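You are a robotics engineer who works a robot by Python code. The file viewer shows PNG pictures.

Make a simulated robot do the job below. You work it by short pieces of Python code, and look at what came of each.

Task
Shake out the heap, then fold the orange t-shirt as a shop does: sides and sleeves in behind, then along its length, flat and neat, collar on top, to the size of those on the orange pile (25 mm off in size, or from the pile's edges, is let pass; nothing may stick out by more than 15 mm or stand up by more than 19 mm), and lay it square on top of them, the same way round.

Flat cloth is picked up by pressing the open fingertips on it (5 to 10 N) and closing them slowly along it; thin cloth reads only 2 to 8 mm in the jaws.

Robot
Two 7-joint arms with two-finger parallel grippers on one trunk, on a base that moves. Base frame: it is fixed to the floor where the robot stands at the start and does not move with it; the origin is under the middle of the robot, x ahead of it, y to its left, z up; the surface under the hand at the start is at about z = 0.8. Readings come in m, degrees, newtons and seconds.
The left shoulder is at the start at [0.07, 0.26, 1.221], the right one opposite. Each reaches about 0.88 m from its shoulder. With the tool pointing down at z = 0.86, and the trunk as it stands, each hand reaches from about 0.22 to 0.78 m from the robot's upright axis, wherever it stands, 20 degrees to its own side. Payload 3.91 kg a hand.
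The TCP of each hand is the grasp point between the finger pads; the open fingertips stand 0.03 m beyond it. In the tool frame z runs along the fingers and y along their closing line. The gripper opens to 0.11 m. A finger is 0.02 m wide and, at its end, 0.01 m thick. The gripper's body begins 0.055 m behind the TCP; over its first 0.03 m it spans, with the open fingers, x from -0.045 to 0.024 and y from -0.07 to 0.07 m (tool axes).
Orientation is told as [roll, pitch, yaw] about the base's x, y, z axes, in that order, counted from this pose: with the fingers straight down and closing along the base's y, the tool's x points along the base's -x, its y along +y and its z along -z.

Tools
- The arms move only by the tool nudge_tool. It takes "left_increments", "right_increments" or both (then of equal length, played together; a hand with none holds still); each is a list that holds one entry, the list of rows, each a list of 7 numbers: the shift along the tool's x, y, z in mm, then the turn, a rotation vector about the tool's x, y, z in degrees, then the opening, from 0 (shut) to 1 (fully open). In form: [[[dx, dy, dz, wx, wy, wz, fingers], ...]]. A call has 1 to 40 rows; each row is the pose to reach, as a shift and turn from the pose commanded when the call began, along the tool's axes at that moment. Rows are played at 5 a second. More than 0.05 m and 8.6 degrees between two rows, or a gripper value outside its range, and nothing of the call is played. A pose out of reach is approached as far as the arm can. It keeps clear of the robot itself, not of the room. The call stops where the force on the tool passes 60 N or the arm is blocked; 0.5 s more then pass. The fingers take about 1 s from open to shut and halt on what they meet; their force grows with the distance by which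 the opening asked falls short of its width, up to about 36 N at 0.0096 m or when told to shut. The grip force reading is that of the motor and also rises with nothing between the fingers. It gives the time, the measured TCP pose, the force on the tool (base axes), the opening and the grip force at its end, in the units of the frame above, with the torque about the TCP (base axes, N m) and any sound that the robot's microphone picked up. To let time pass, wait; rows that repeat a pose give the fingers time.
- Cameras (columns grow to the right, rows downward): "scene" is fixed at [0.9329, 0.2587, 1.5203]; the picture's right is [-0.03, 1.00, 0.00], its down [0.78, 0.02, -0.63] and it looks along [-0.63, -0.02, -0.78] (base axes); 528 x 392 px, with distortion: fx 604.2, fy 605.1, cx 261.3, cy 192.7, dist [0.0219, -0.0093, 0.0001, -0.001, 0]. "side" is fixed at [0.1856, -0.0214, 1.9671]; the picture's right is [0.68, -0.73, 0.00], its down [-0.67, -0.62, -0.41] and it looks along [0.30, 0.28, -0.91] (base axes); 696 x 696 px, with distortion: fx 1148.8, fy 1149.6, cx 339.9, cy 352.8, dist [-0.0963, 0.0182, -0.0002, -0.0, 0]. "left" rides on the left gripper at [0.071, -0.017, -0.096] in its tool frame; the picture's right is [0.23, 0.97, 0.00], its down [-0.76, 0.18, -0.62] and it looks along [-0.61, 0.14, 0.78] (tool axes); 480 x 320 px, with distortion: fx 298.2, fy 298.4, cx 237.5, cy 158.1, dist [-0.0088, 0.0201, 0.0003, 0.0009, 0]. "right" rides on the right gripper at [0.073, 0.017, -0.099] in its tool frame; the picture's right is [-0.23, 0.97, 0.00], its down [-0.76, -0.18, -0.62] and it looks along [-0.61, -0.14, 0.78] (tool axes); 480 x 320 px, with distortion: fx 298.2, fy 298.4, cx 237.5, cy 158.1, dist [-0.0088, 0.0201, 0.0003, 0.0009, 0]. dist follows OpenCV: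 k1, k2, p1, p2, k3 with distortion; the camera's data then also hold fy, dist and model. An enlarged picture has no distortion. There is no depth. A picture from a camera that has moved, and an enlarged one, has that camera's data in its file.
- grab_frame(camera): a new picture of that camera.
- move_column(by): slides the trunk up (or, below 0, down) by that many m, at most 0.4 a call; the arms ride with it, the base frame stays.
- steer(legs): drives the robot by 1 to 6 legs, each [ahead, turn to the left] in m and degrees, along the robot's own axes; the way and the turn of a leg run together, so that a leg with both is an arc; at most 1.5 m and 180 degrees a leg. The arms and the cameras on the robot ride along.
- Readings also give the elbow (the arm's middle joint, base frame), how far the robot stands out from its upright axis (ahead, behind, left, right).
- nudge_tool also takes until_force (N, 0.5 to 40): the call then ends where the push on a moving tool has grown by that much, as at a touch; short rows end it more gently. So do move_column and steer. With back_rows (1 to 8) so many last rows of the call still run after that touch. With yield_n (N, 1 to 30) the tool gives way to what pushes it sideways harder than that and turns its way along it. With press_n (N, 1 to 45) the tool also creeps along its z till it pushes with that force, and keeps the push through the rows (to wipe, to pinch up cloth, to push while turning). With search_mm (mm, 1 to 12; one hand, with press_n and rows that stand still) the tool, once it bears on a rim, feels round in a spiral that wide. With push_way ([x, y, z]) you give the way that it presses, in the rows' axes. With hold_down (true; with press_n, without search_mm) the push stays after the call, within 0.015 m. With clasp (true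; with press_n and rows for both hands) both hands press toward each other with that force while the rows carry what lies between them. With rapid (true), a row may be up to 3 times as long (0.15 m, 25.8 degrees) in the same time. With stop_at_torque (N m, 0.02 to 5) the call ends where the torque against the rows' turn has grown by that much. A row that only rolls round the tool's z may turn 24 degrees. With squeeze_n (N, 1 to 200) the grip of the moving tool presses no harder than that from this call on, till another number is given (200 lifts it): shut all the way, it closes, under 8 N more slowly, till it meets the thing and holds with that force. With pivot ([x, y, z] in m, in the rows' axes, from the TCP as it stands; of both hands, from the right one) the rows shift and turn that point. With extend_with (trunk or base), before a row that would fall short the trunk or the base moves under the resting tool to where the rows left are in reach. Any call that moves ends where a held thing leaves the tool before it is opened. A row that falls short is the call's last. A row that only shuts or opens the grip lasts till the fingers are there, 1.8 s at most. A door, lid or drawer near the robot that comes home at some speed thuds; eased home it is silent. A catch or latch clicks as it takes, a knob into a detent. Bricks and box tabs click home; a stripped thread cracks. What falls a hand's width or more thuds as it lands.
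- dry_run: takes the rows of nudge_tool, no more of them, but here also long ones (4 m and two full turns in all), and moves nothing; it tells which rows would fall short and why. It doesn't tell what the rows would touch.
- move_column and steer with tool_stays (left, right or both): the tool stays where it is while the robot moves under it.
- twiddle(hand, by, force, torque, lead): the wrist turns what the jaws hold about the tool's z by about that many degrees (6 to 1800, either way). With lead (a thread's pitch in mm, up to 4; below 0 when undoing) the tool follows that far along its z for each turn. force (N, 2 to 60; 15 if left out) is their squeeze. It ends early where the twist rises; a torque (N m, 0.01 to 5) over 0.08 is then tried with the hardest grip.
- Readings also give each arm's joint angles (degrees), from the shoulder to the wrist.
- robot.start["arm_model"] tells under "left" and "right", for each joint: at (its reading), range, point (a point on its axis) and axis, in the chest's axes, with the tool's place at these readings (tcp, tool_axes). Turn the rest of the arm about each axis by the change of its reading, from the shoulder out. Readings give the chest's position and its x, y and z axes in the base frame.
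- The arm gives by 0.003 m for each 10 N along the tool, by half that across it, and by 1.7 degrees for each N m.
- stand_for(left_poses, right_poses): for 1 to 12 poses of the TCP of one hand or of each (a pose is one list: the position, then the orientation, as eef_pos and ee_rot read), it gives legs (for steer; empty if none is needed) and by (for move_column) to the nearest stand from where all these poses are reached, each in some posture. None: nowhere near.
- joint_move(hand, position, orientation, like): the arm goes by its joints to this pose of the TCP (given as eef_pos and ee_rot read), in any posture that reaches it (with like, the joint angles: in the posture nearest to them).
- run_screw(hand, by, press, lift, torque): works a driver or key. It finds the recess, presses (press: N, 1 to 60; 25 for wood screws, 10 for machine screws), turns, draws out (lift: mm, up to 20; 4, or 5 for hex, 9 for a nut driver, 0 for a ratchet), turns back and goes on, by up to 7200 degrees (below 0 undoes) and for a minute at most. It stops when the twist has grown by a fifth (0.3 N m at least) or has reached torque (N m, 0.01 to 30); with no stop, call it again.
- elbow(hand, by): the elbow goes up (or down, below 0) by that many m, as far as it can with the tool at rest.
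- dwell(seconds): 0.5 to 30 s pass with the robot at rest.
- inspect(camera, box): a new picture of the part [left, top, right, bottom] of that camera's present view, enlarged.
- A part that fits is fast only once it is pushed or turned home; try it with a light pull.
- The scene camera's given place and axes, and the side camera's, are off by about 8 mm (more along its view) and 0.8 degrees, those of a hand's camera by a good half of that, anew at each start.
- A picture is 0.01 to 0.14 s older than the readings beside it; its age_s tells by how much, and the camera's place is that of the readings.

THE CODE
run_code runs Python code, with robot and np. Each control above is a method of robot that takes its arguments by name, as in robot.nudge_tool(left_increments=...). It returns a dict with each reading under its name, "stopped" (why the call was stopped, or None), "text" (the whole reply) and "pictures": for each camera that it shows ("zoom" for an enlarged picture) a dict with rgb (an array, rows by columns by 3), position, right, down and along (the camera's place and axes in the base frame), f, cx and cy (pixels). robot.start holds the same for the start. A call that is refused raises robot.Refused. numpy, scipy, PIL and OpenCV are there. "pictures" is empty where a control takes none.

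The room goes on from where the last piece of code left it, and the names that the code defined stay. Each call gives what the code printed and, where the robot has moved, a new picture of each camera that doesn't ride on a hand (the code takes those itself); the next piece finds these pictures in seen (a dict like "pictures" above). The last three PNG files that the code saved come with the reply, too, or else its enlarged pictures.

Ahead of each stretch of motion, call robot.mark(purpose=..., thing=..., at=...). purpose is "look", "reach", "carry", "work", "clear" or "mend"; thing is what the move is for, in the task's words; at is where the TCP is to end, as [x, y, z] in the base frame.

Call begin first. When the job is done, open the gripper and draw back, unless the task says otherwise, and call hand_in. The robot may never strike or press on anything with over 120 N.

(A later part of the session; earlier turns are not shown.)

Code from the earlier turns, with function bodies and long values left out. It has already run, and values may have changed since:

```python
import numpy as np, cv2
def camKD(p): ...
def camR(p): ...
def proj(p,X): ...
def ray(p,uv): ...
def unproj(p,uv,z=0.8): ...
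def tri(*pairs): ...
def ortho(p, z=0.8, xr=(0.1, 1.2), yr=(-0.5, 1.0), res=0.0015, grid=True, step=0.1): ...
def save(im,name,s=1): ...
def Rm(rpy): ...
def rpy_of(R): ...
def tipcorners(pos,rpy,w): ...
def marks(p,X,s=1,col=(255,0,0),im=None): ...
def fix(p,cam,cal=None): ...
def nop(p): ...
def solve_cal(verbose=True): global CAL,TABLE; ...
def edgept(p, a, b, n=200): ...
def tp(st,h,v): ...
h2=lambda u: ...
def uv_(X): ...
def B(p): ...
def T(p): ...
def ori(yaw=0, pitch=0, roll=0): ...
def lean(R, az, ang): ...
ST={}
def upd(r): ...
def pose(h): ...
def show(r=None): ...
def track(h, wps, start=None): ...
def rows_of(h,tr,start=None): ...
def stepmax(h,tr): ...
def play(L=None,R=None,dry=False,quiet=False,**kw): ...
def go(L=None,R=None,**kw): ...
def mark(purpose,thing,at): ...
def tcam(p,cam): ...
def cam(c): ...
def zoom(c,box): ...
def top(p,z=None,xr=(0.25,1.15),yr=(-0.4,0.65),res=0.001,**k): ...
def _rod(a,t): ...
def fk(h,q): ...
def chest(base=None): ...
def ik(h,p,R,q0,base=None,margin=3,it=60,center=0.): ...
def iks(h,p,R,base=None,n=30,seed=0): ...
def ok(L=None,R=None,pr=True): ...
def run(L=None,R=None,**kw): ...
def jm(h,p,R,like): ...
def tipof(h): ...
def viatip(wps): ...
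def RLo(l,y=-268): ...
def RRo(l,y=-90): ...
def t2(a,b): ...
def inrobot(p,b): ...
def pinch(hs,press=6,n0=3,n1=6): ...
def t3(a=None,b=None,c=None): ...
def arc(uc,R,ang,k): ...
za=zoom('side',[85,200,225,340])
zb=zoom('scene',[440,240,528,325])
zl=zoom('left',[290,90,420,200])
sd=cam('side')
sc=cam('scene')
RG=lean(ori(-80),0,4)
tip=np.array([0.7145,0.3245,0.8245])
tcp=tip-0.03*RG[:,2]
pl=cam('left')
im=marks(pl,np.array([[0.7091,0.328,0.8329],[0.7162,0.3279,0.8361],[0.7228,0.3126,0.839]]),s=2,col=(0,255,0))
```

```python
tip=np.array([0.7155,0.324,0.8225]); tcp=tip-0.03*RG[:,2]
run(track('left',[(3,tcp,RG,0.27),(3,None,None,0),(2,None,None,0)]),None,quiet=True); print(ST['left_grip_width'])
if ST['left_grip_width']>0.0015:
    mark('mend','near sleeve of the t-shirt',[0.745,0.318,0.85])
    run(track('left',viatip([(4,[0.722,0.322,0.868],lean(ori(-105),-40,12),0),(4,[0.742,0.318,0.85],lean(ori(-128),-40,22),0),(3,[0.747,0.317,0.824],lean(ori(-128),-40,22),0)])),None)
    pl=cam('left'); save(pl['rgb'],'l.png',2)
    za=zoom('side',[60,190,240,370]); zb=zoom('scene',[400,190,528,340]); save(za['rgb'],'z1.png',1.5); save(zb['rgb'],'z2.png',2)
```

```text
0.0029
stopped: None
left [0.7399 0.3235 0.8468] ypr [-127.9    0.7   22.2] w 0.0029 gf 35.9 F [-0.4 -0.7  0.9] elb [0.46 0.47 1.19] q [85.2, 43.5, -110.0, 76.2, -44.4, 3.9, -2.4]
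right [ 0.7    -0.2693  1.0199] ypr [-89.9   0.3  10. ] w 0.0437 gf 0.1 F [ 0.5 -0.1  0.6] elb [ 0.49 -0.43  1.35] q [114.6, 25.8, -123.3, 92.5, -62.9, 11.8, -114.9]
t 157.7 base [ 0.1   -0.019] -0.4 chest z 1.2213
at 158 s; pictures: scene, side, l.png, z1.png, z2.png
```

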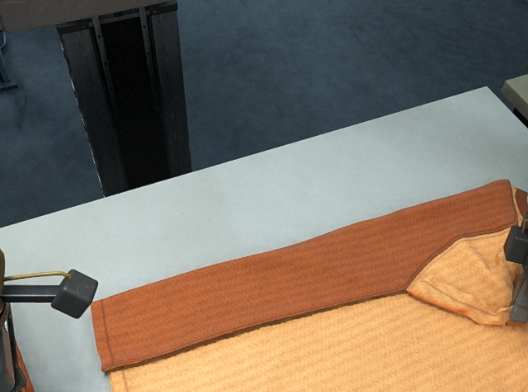

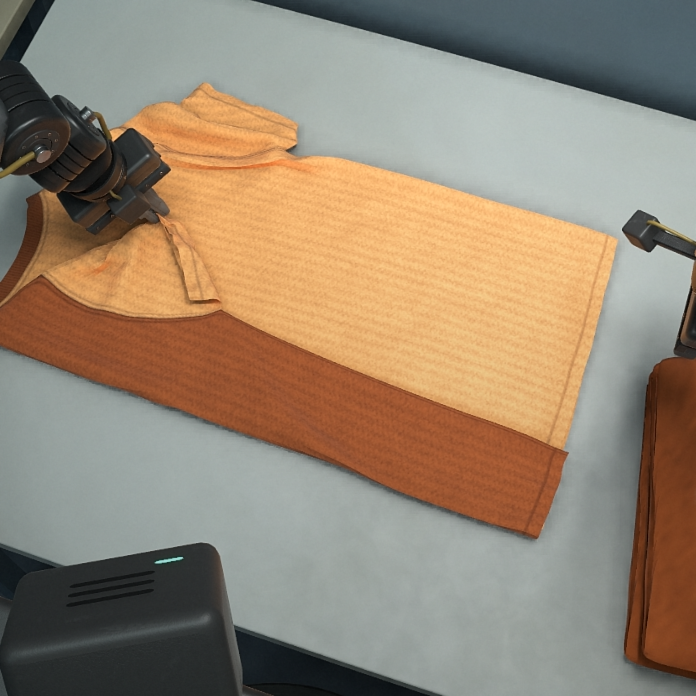

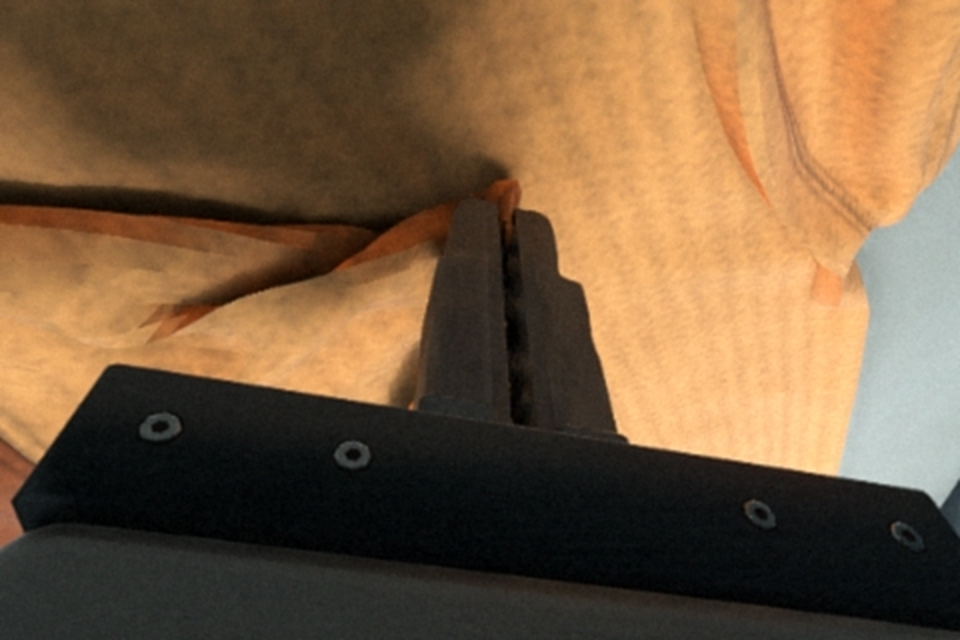

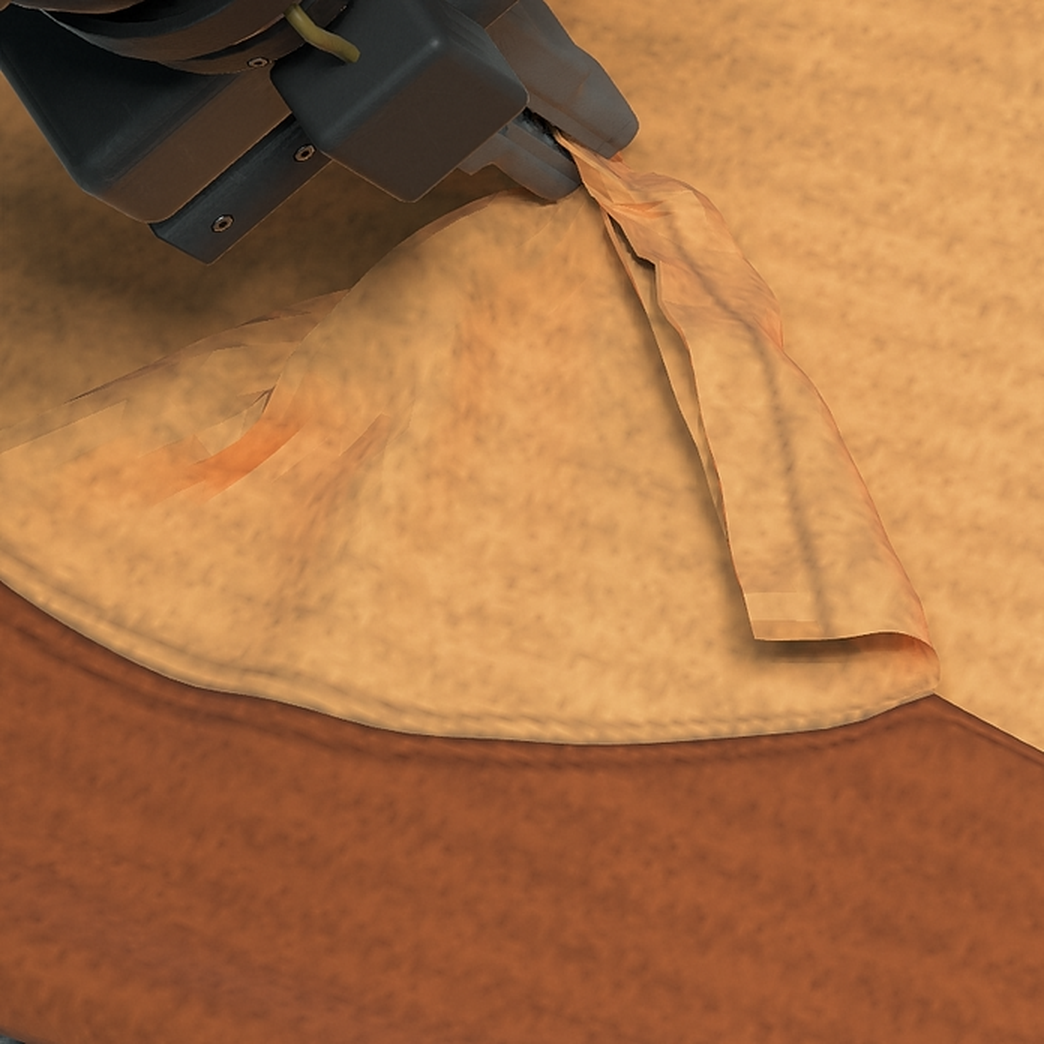

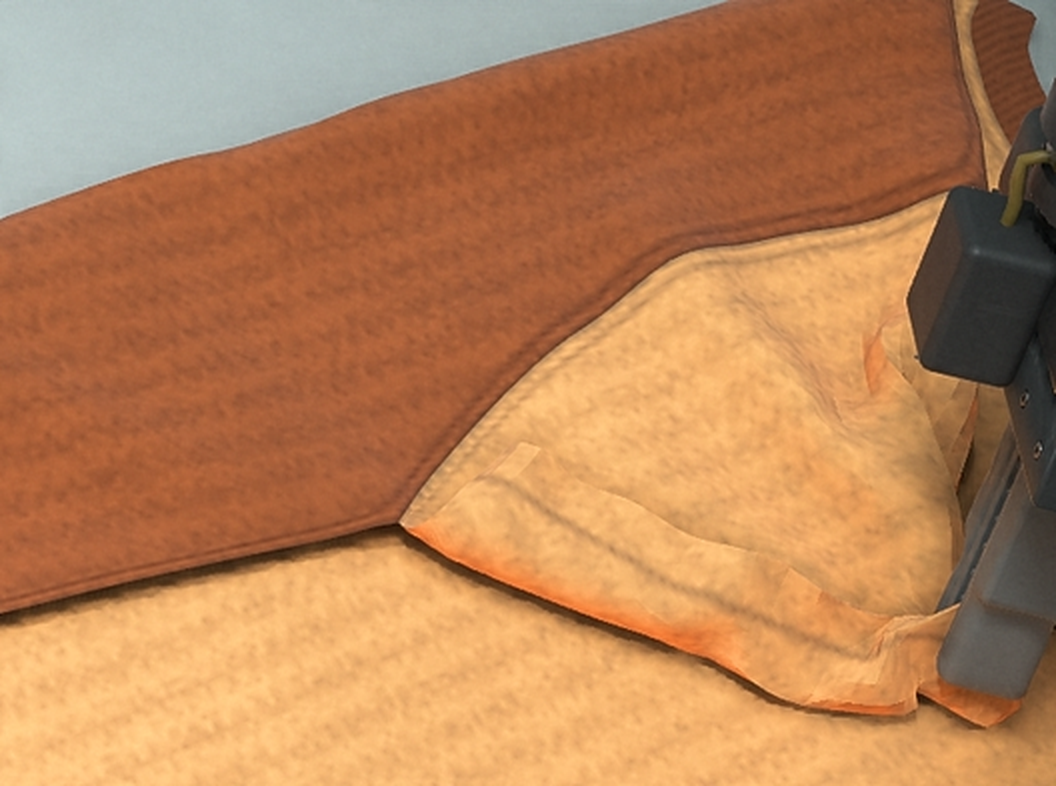

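```python
mark('mend','near sleeve of the t-shirt',[0.50,0.325,1.06])
run(track('left',viatip([(4,[0.70,0.32,0.90],lean(ori(-115),-30,15),0),(5,[0.60,0.325,0.995],lean(ori(-98),0,0),0),(5,[0.49,0.33,1.03],lean(ori(-92),0,-18),0)])),None)
pl=cam('left'); save(pl['rgb'],'l.png',2)
zb=zoom('scene',[330,30,528,240]); save(zb['rgb'],'z2.png',2.4)
```

```text
stopped: None
left [0.4969 0.3299 1.0545] ypr [-91.9   0.4 -18. ] w 0.0029 gf 36.0 F [ 0.  -0.7 -0.8] elb [0.4  0.49 1.38] q [128.9, 44.9, -130.9, 118.6, -75.8, 34.3, 62.3]
right [ 0.6997 -0.2692  1.0202] ypr [-89.9   0.4  10.1] w 0.0437 gf 0.1 F [ 0.6 -0.3  0.4] elb [ 0.49 -0.43  1.35] q [114.7, 25.8, -123.3, 92.5, -62.9, 11.9, -114.9]
t 161.4 base [ 0.1   -0.019] -0.4 chest z 1.2209
at 162 s; pictures: scene, side, l.png, z2.png
```

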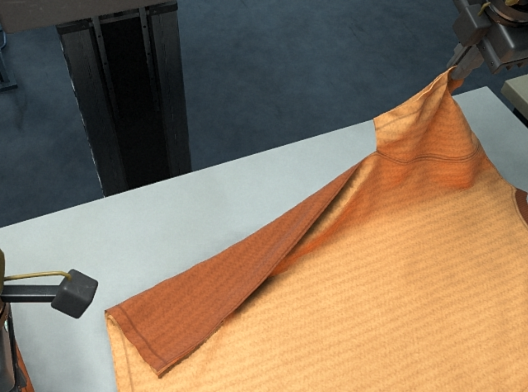

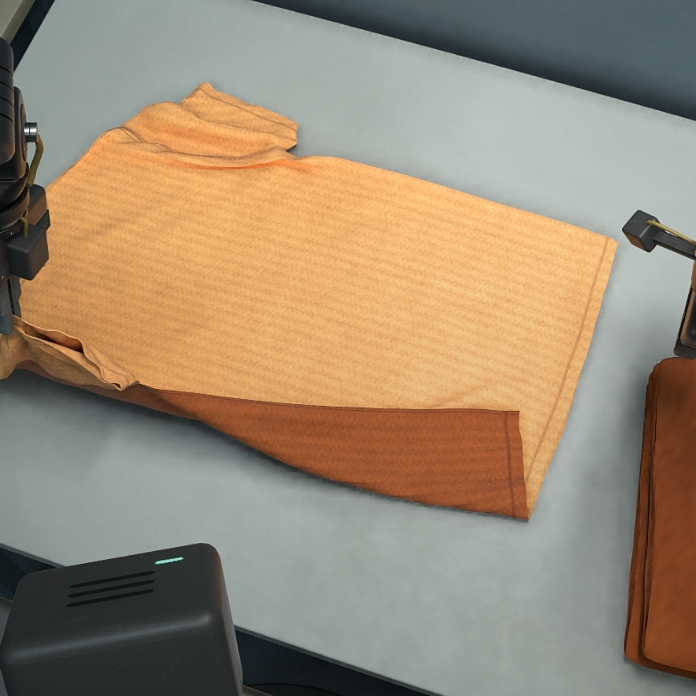

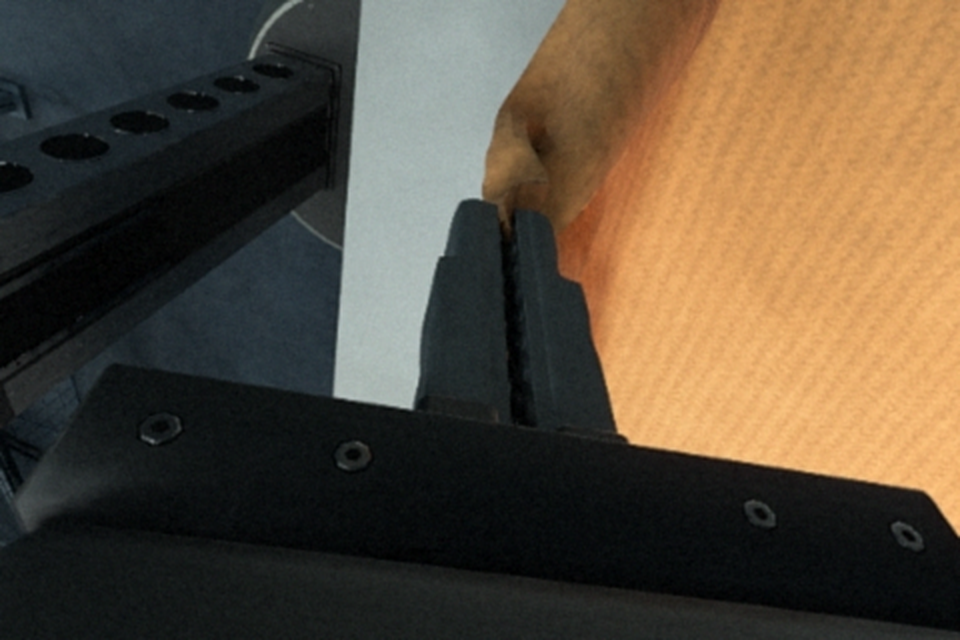

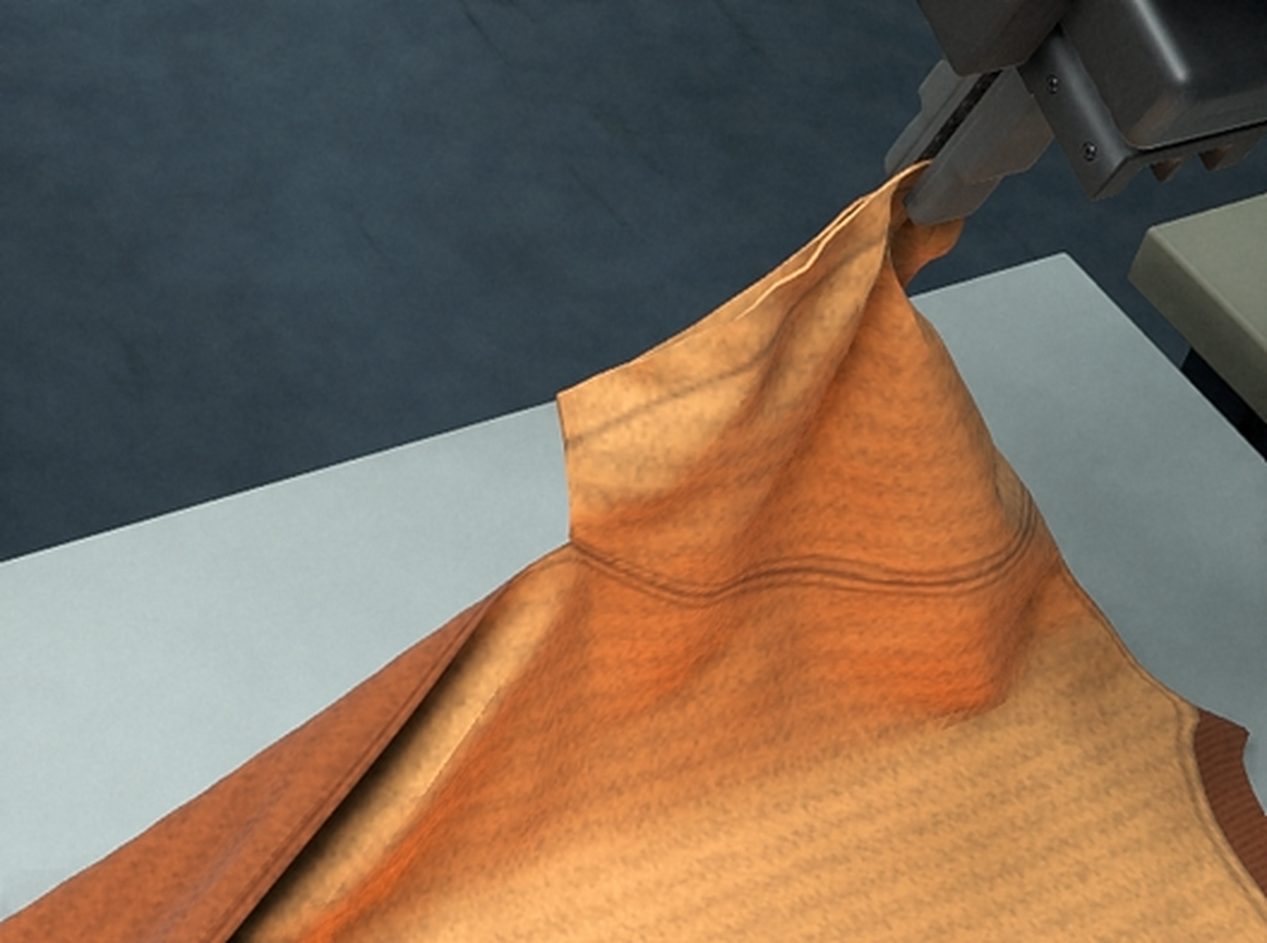

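```python
sd=cam('side'); sc=cam('scene')
za=zoom('side',[0,290,150,420]); zb=zoom('scene',[405,45,495,125]); zl=zoom('left',[215,20,335,130])
save(za['rgb'],'z1.png',1.5); save(zb['rgb'],'z2.png',2); save(top(sd),'o.png')
print('hem corner',tri((sd,[519,411]),(sc,[161,378])),'crease',tri((sd,[528,519]),(sc,[106,311])))
print('armpit',tri((sd,[138,383]),(sc,[377,152])),'low',tri((sd,[121,390]),(sc,[374,119])),tipof('left'))
```

```text
hem corner (array([ 0.64600083, -0.14233834,  0.80793214]), [0.002263602028352572, 0.002263602028352607]) crease (array([ 0.53164532, -0.18264804,  0.80933725]), [0.001741525317111856, 0.001741525317111781])
armpit (array([0.50473296, 0.22132996, 0.93190967]), [0.00041358943813713433, 0.0004135894381371564]) low (array([0.4802155 , 0.22230604, 0.97135698]), [8.142951211513648e-05, 8.142951211504913e-05]) [0.48766273 0.32997617 1.025969  ]
at 162 s; pictures: z1.png, z2.png, o.png
```

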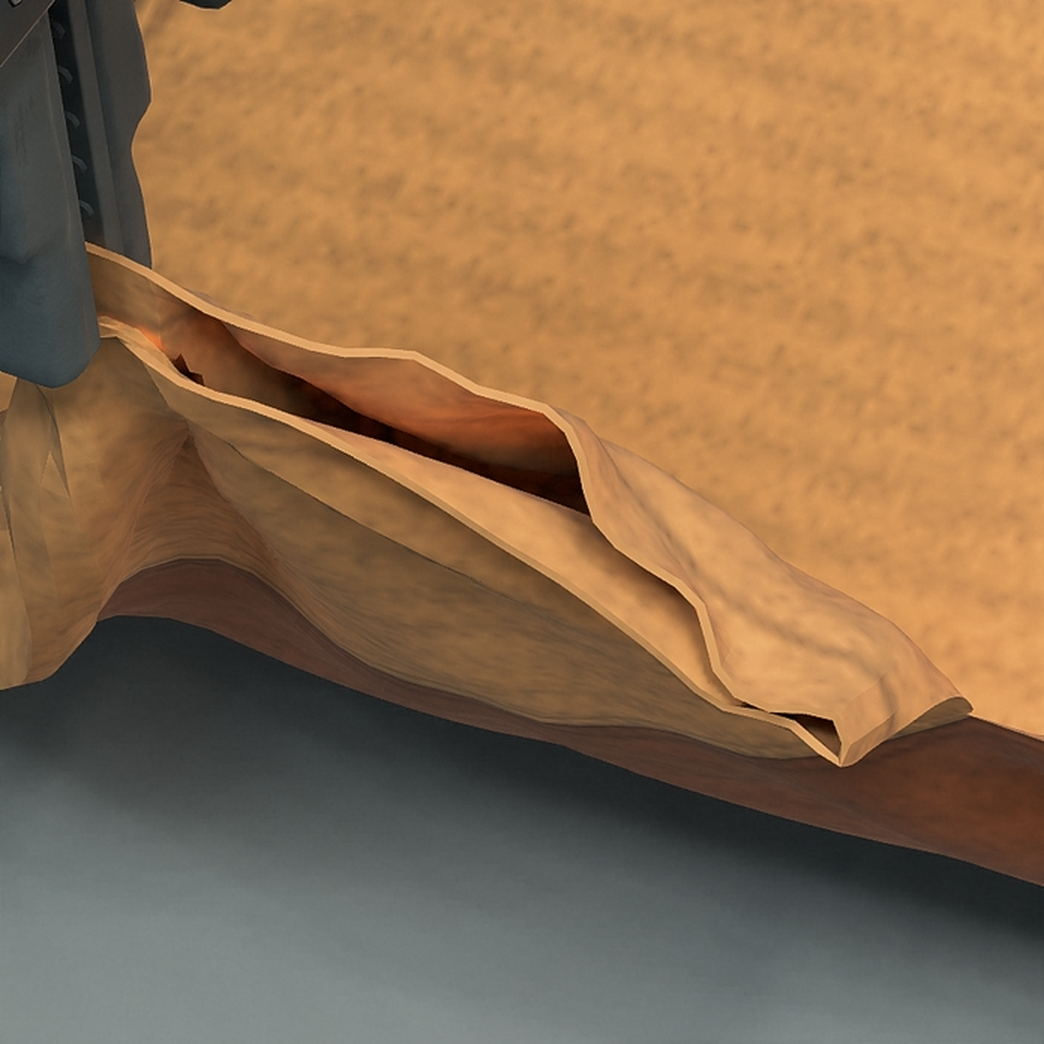

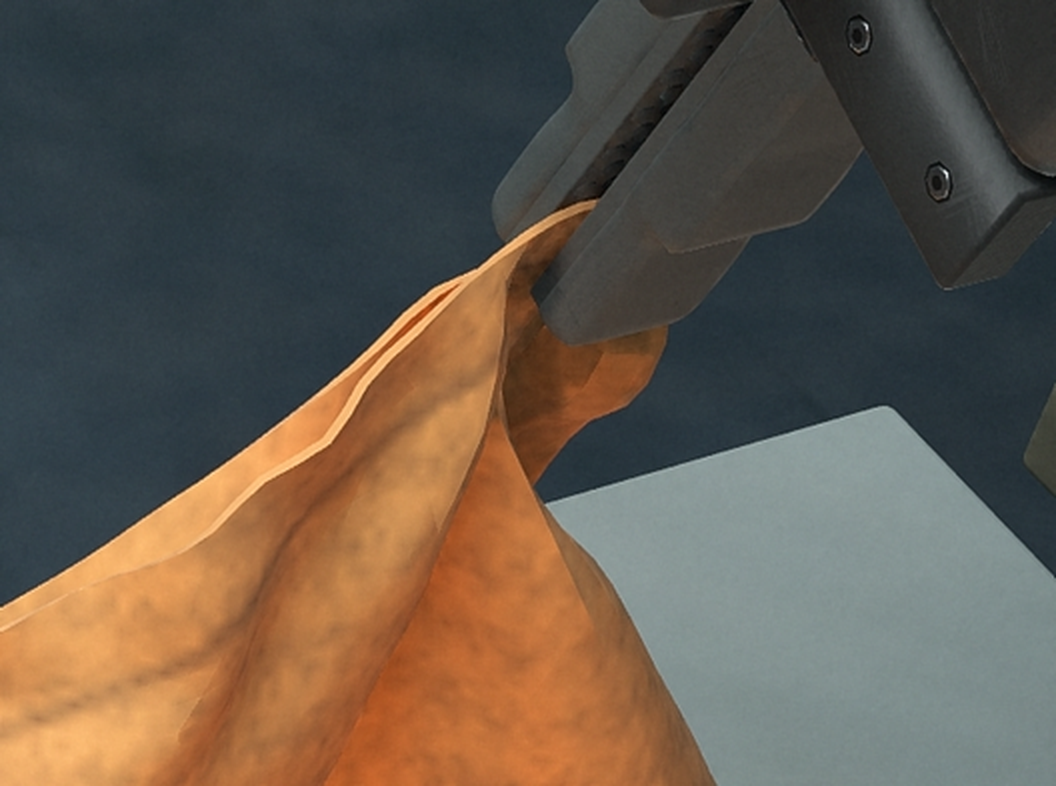

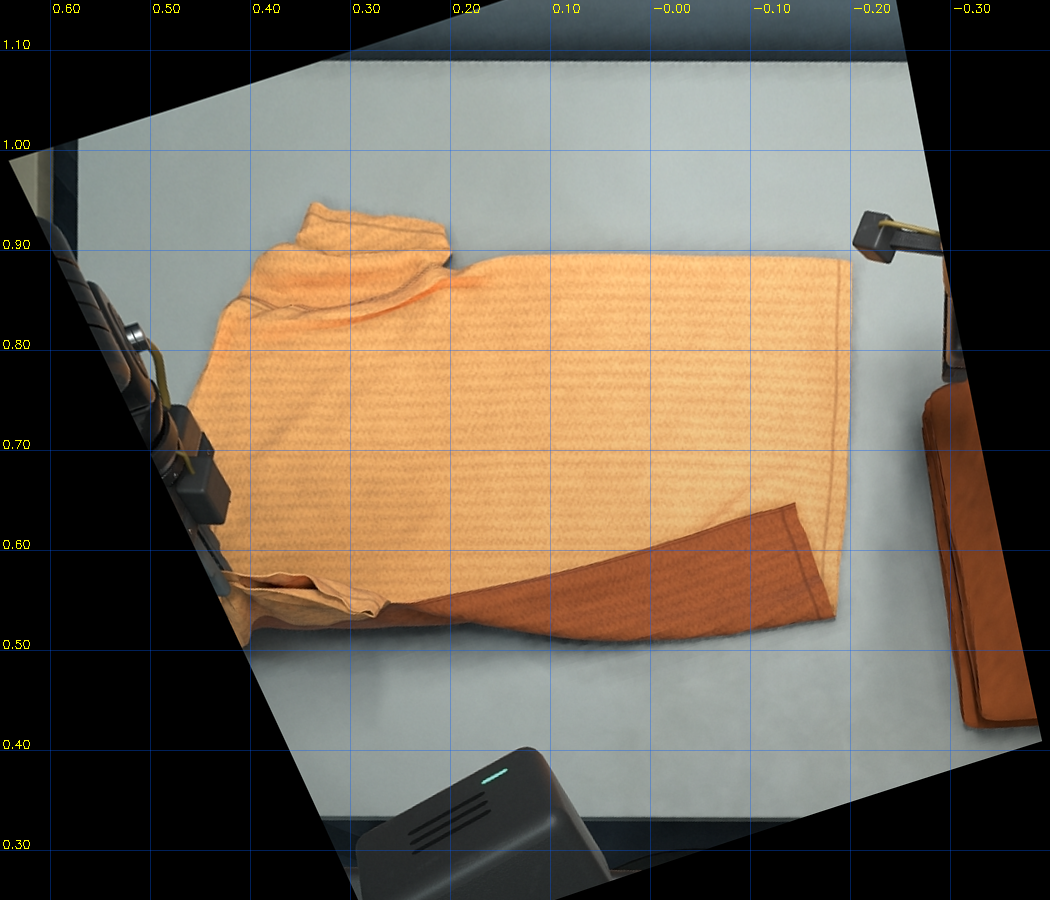

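```python
RG=ori(-72)
tip=np.array([0.6325,-0.128,0.8058]); tcp=tip-0.03*RG[:,2]
mark('mend','hem corner of the t-shirt',tcp)
run(None,track('right',[(7,tcp+[0,0,0.04],RG,0.38)]))
pr=cam('right')
save(marks(pr,np.array([tip+RG@[x,y,0] for x in(-.009,.009) for y in(-.021,.021)]),s=2),'r.png')
sc=cam('scene'); sd=cam('side')
zr=zoom('right',[150,20,330,140]); save(marks(zr,np.array([[0.646,-0.1423,z] for z in(0.80,0.805,0.81,0.815)]),s=3),'z1.png')
```

```text
stopped: None
left [0.4971 0.329  1.0542] ypr [-91.9   0.3 -18. ] w 0.0029 gf 35.7 F [ 0.2 -0.6 -0.9] elb [0.41 0.49 1.38] q [128.8, 44.9, -130.8, 118.6, -75.7, 34.2, 62.4]
right [ 0.6327 -0.1275  0.8765] ypr [-72.   -0.2   0.2] w 0.0437 gf 0.1 F [ 0.8 -0.1  0.5] elb [ 0.54 -0.31  1.26] q [98.9, 8.0, -123.9, 89.7, -57.0, 8.9, -116.8]
t 164.3 base [ 0.1   -0.019] -0.4 chest z 1.2206
at 165 s; pictures: scene, side, r.png, z1.png
```

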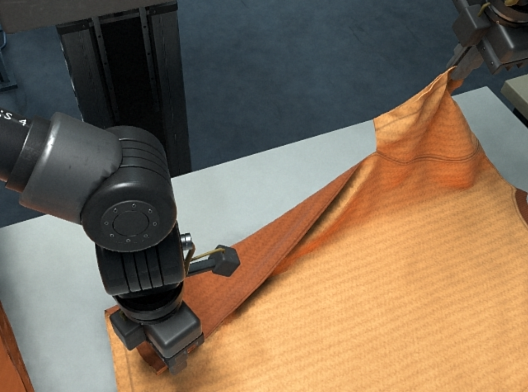

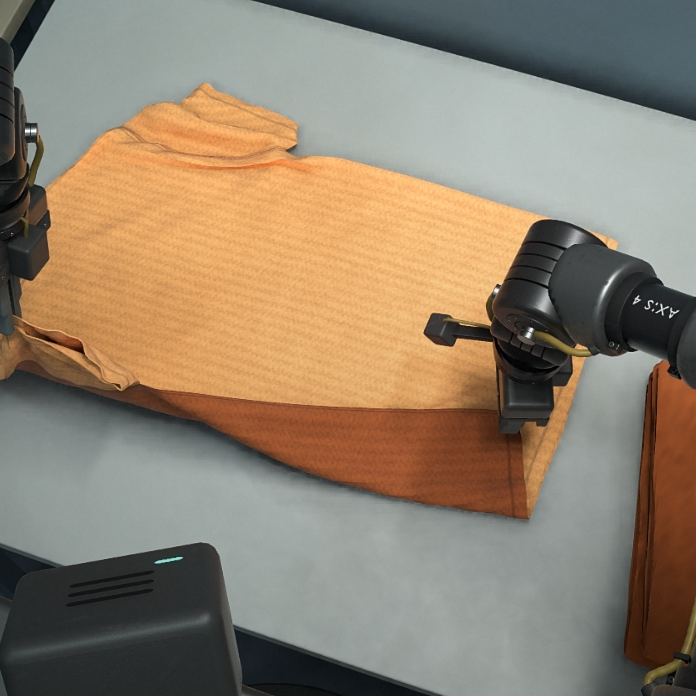

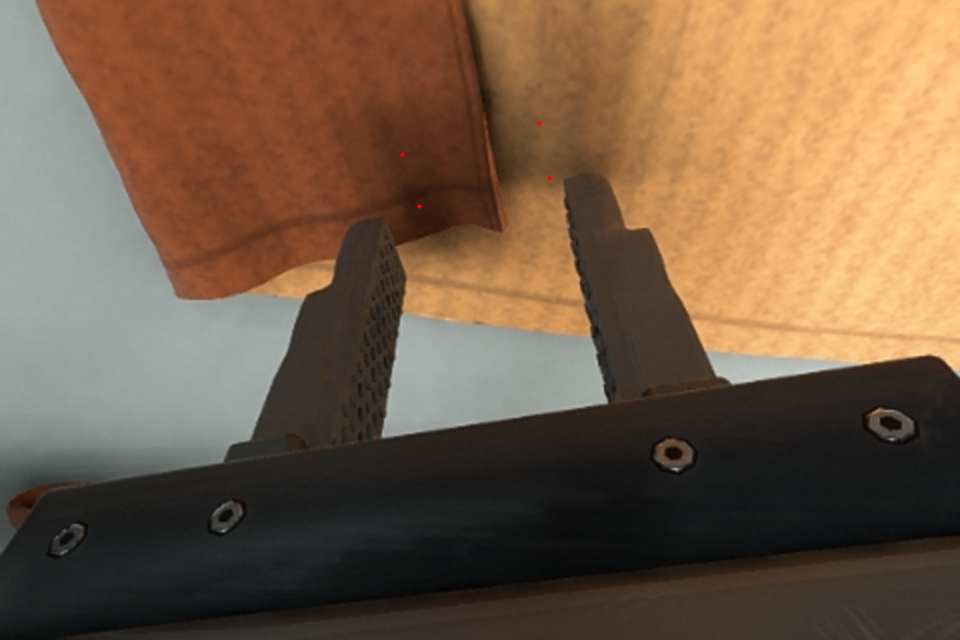

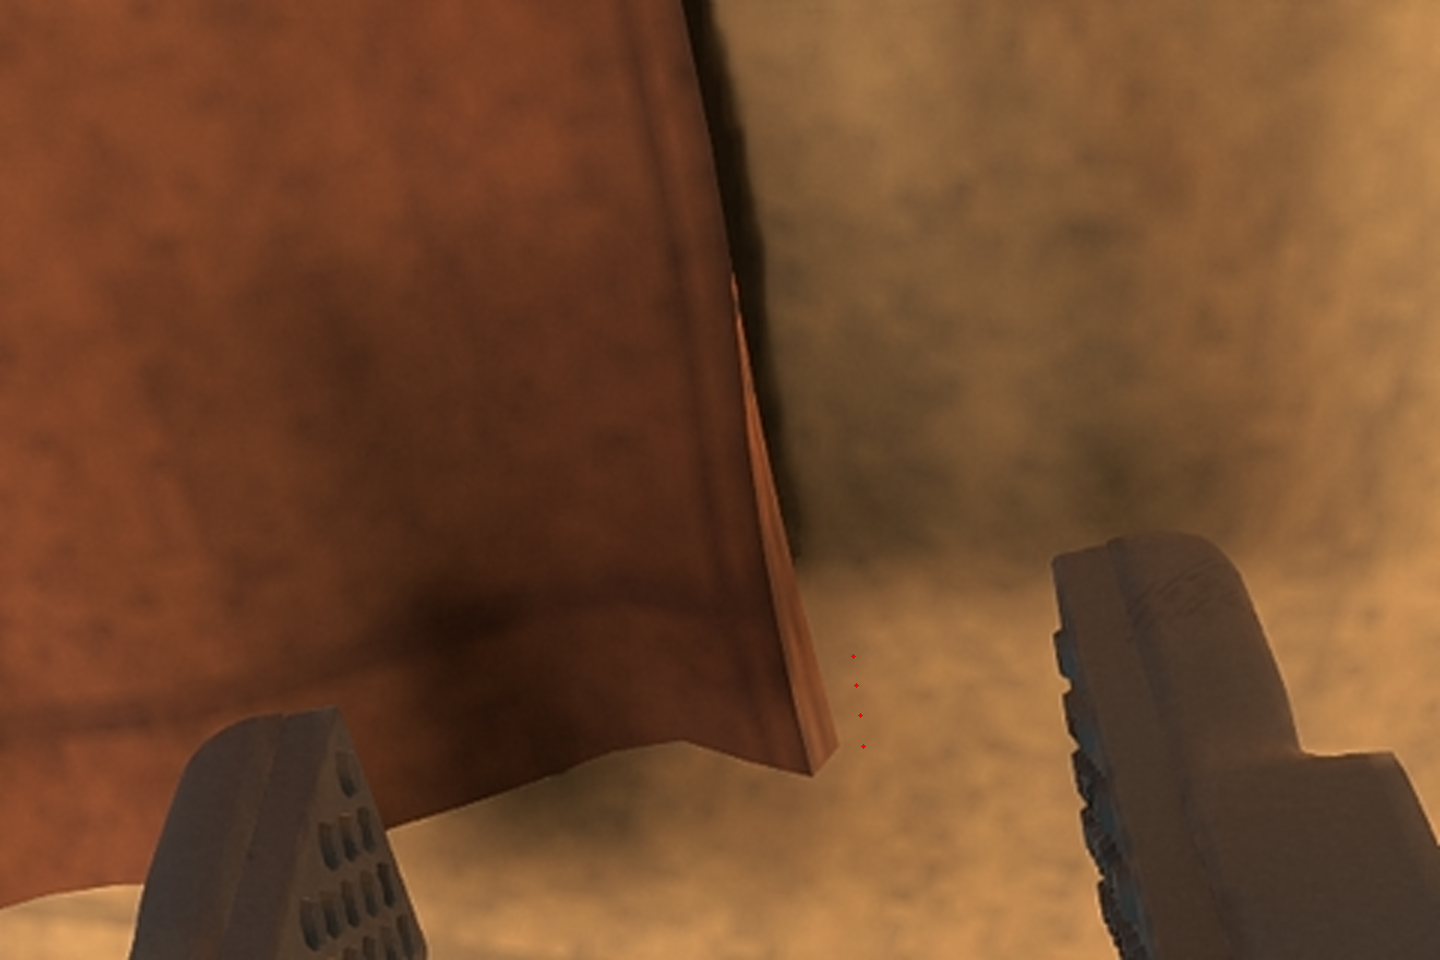

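```python
tip=np.array([0.631,-0.129,0.8058]); tcp=tip-0.03*RG[:,2]
run(None,track('right',[(3,tcp,RG,0.38),(1,None,None,None),(5,None,None,0),(2,None,None,0)]))
pr=cam('right'); a=pr['rgb']
if ST['right_grip_width']>0.0015:
    run(None,track('right',viatip([(4,[0.605,-0.15,0.845],ori(-78),0)])))
pr=cam('right'); save(np.hstack([a,pr['rgb']]),'r.png',2)
```

```text
stopped: None
left [0.4971 0.3292 1.0541] ypr [-91.9   0.3 -18. ] w 0.0029 gf 35.8 F [ 0.  -0.7 -0.9] elb [0.41 0.49 1.38] q [128.8, 44.9, -130.8, 118.6, -75.7, 34.2, 62.4]
right [ 0.631  -0.1289  0.8361] ypr [-72.1  -0.2  -0.1] w 0.0029 gf 25.6 F [ 0.3 -0.1  1.7] elb [ 0.54 -0.31  1.23] q [94.4, 7.1, -125.7, 86.3, -55.0, 6.7, -118.5]
t 173.3 base [ 0.1   -0.019] -0.4 chest z 1.2206
stopped: None
left [0.4969 0.3287 1.0543] ypr [-91.9   0.3 -18. ] w 0.0029 gf 35.6 F [ 0.1 -0.7 -0.9] elb [0.41 0.49 1.38] q [128.8, 44.9, -130.8, 118.6, -75.7, 34.2, 62.4]
right [ 0.6049 -0.1505  0.8695] ypr [-77.9  -0.    0. ] w 0.0029 gf 24.8 F [0.3 0.2 0.3] elb [ 0.54 -0.34  1.26] q [98.2, 12.4, -123.0, 97.5, -58.1, 4.0, -108.6]
t 174.6 base [ 0.1   -0.019] -0.4 chest z 1.2206
at 175 s; pictures: scene, side, r.png
```

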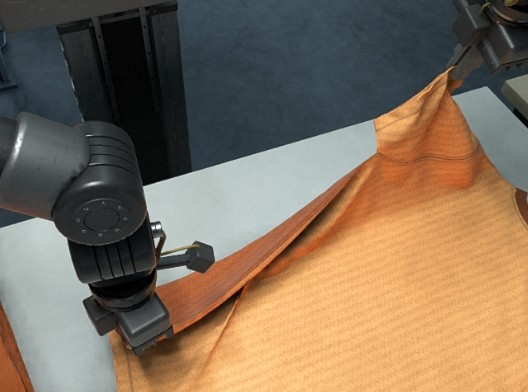

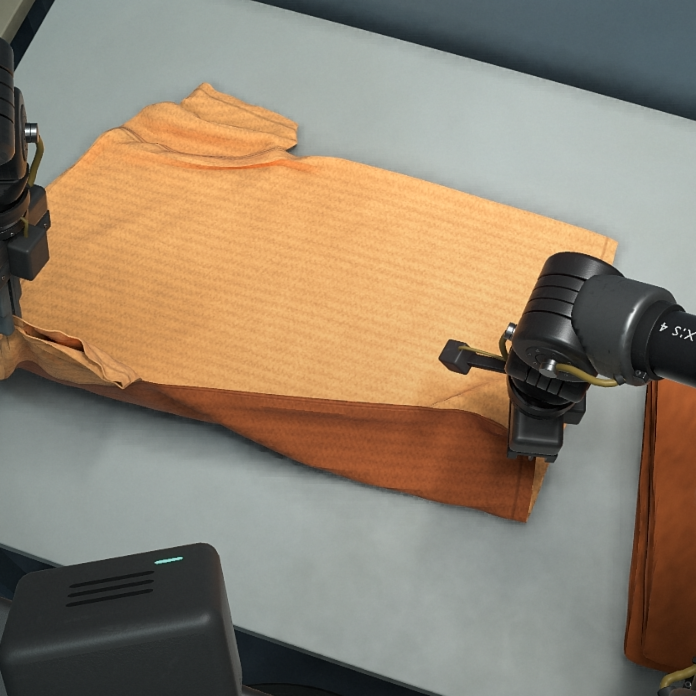

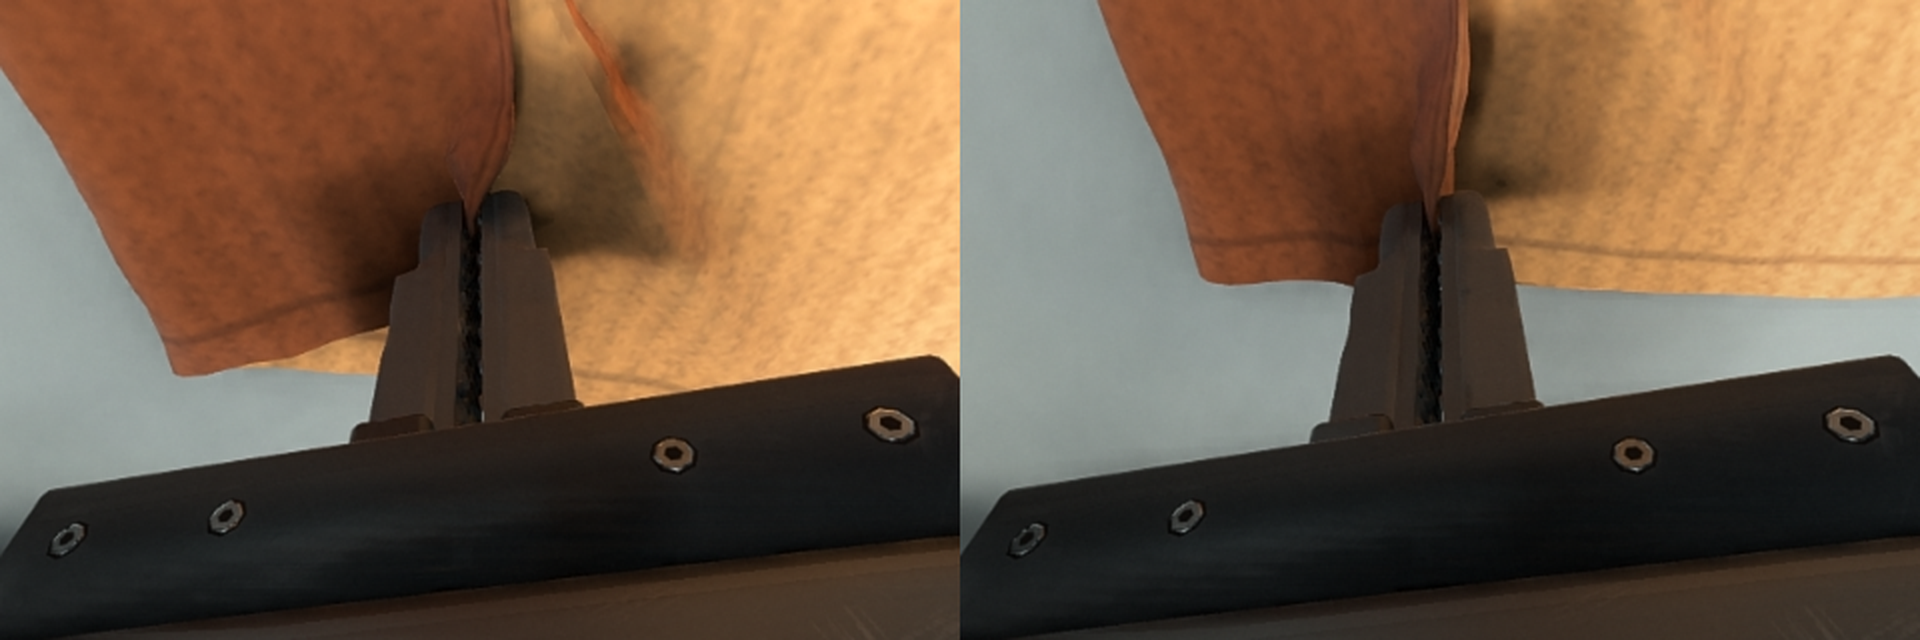

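```python
L=track('left',viatip([(5,[0.47,0.325,1.015],lean(ori(-92),0,-20),0),(7,[0.385,0.322,0.975],lean(ori(-92),0,-32),0)]))
R=track('right',viatip([(5,[0.52,-0.185,0.882],lean(ori(-86),0,-4),0),(7,[0.437,-0.196,0.835],lean(ori(-90),0,-10),0)]))
mark('mend','near side of the t-shirt',[0.44,-0.196,0.86])
run(L,R)
sd=cam('side'); sc=cam('scene'); save(top(sd),'o.png')
zb=zoom('scene',[300,0,528,220]); save(zb['rgb'],'z2.png',2.4)
```

```text
stopped: None
left [0.3983 0.3228 0.9957] ypr [-91.8   1.4 -31.9] w 0.0029 gf 35.8 F [ 0.4 -1.  -1.3] elb [0.41 0.5  1.34] q [120.2, 48.4, -132.6, 131.0, -71.5, 33.8, 71.4]
right [ 0.441  -0.1951  0.8604] ypr [-89.9  -0.   -9.8] w 0.0029 gf 24.8 F [1.  0.3 0.5] elb [ 0.53 -0.4   1.24] q [95.0, 21.1, -122.2, 127.1, -60.4, -4.2, -79.6]
t 178.0 base [ 0.1   -0.019] -0.5 chest z 1.22
at 178 s; pictures: scene, side, o.png, z2.png
```

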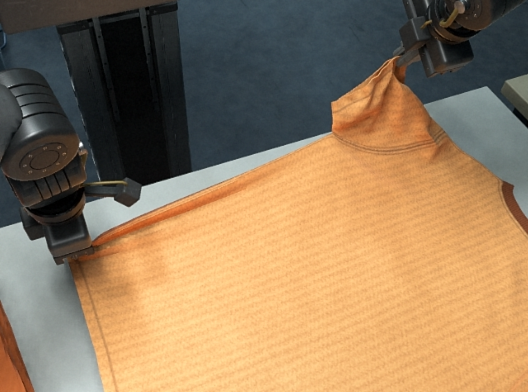

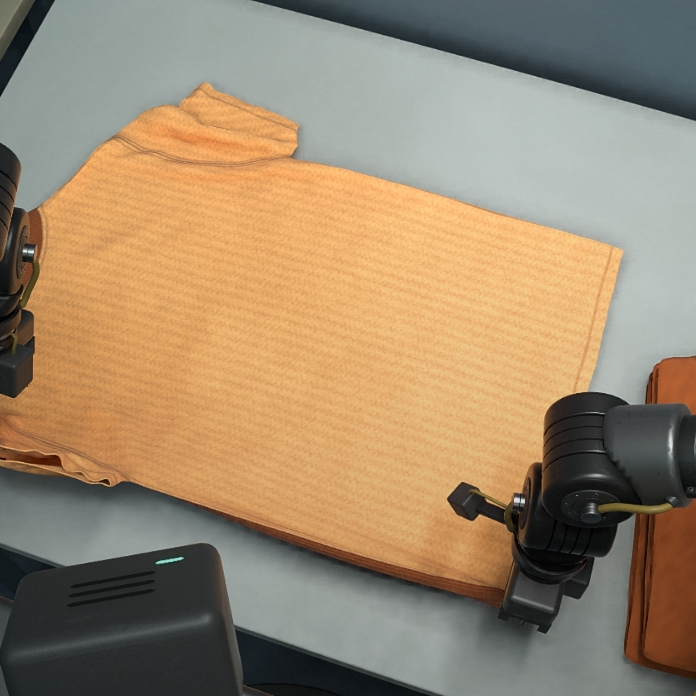

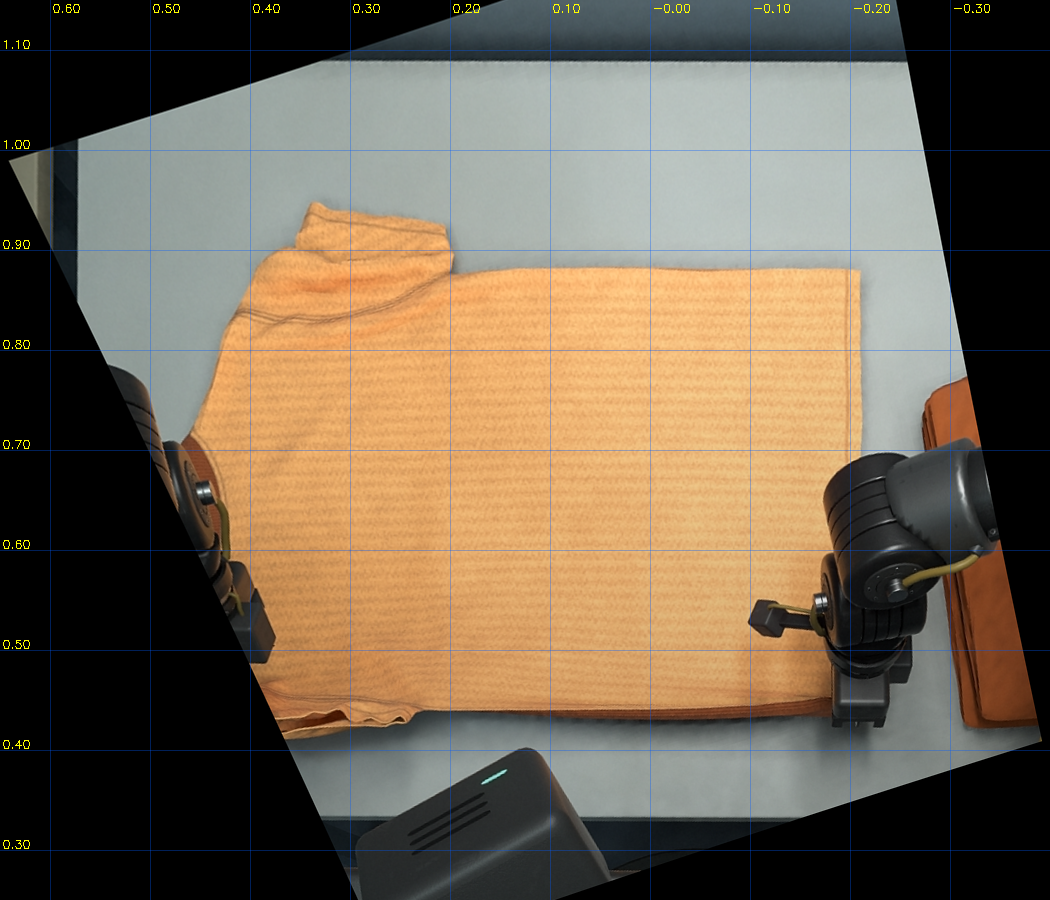

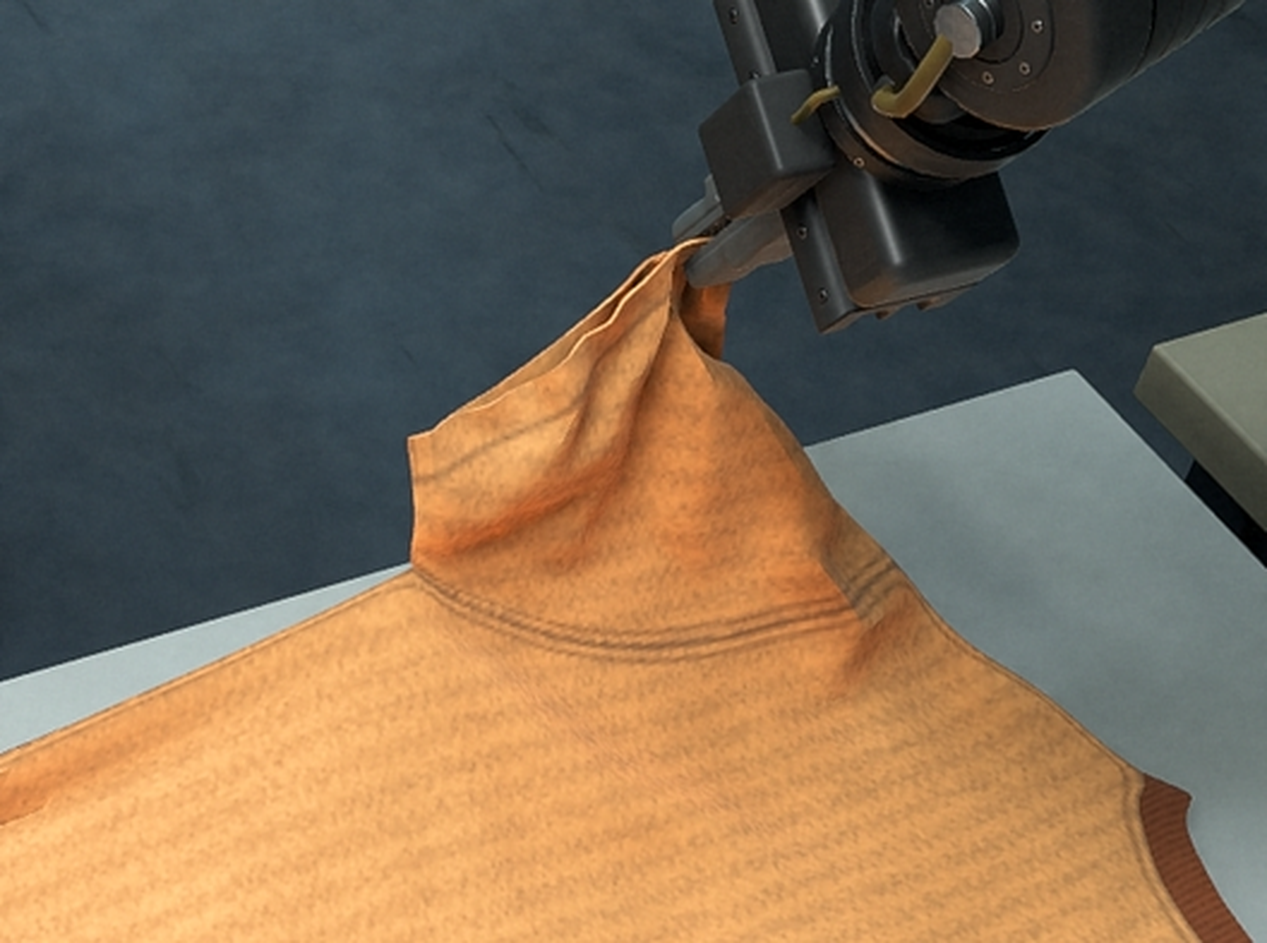

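```python
print('collar tips',unproj(zb,np.array([1190,795])/2.4,0.804),unproj(zb,np.array([1143,775])/2.4,0.804),unproj(sd,[[40,207]],0.804))
UC=0.4995
Lw=[];Rw=[]
for n,ang,k,ln,angR in[(4,78,0.97,-18,62),(4,104,0.90,-4,100),(4,132,0.86,8,132),(4,160,0.92,18,160)]:
    u,z=arc(UC,0.197,ang,k); Lw.append((n,[u,0.318,z],lean(ori(-92-(ang-60)*0.25),0,ln),0))
    u,z=arc(UC,0.070,angR,max(k,.94)); Rw.append((n,[u,-0.194,z],RRo(ln/3),0))
Lw.append((4,[0.690,0.316,0.820],lean(ori(-122),-25,22),0)); Rw.append((4,[0.570,-0.193,0.816],RRo(8),0))
L=track('left',viatip(Lw)); R=track('right',viatip(Rw)); print(stepmax('left',L),stepmax('right',R))
mark('work','fold the near side and sleeve in',[0.68,0.32,0.845])
run(L,R)
sd=cam('side'); sc=cam('scene'); pl=cam('left'); pr=cam('right')
save(top(sd),'o.png'); save(top(sc,xr=(0.3,0.8),yr=(-0.3,0.55),z=0.812),'o2.png'); save(np.hstack([pl['rgb'],pr['rgb']]),'r.png',2)
```

```text
collar tips [[0.55213099 0.46705025 0.804     ]] [[0.53764309 0.45668727 0.804     ]] [[0.71841367 0.45738915 0.804     ]]
(np.float64(0.0228), np.float64(3.86)) (np.float64(0.0121), np.float64(1.17))
stopped: None
left [0.6813 0.3207 0.8431] ypr [-121.5   -2.6   21.5] w 0.0029 gf 36.6 F [-0.6 -0.5  1.2] elb [0.45 0.5  1.22] q [92.7, 47.3, -124.1, 95.2, -37.7, -9.1, 13.8]
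right [ 0.5667 -0.1937  0.8398] ypr [-90.    0.1   7.7] w 0.0029 gf 24.7 F [ 0.2 -0.1  1.1] elb [ 0.53 -0.39  1.23] q [94.3, 19.9, -124.1, 111.4, -57.8, -15.2, -92.4]
t 182.9 base [ 0.1   -0.019] -0.4 chest z 1.221
at 183 s; pictures: scene, side, o.png, o2.png, r.png
```

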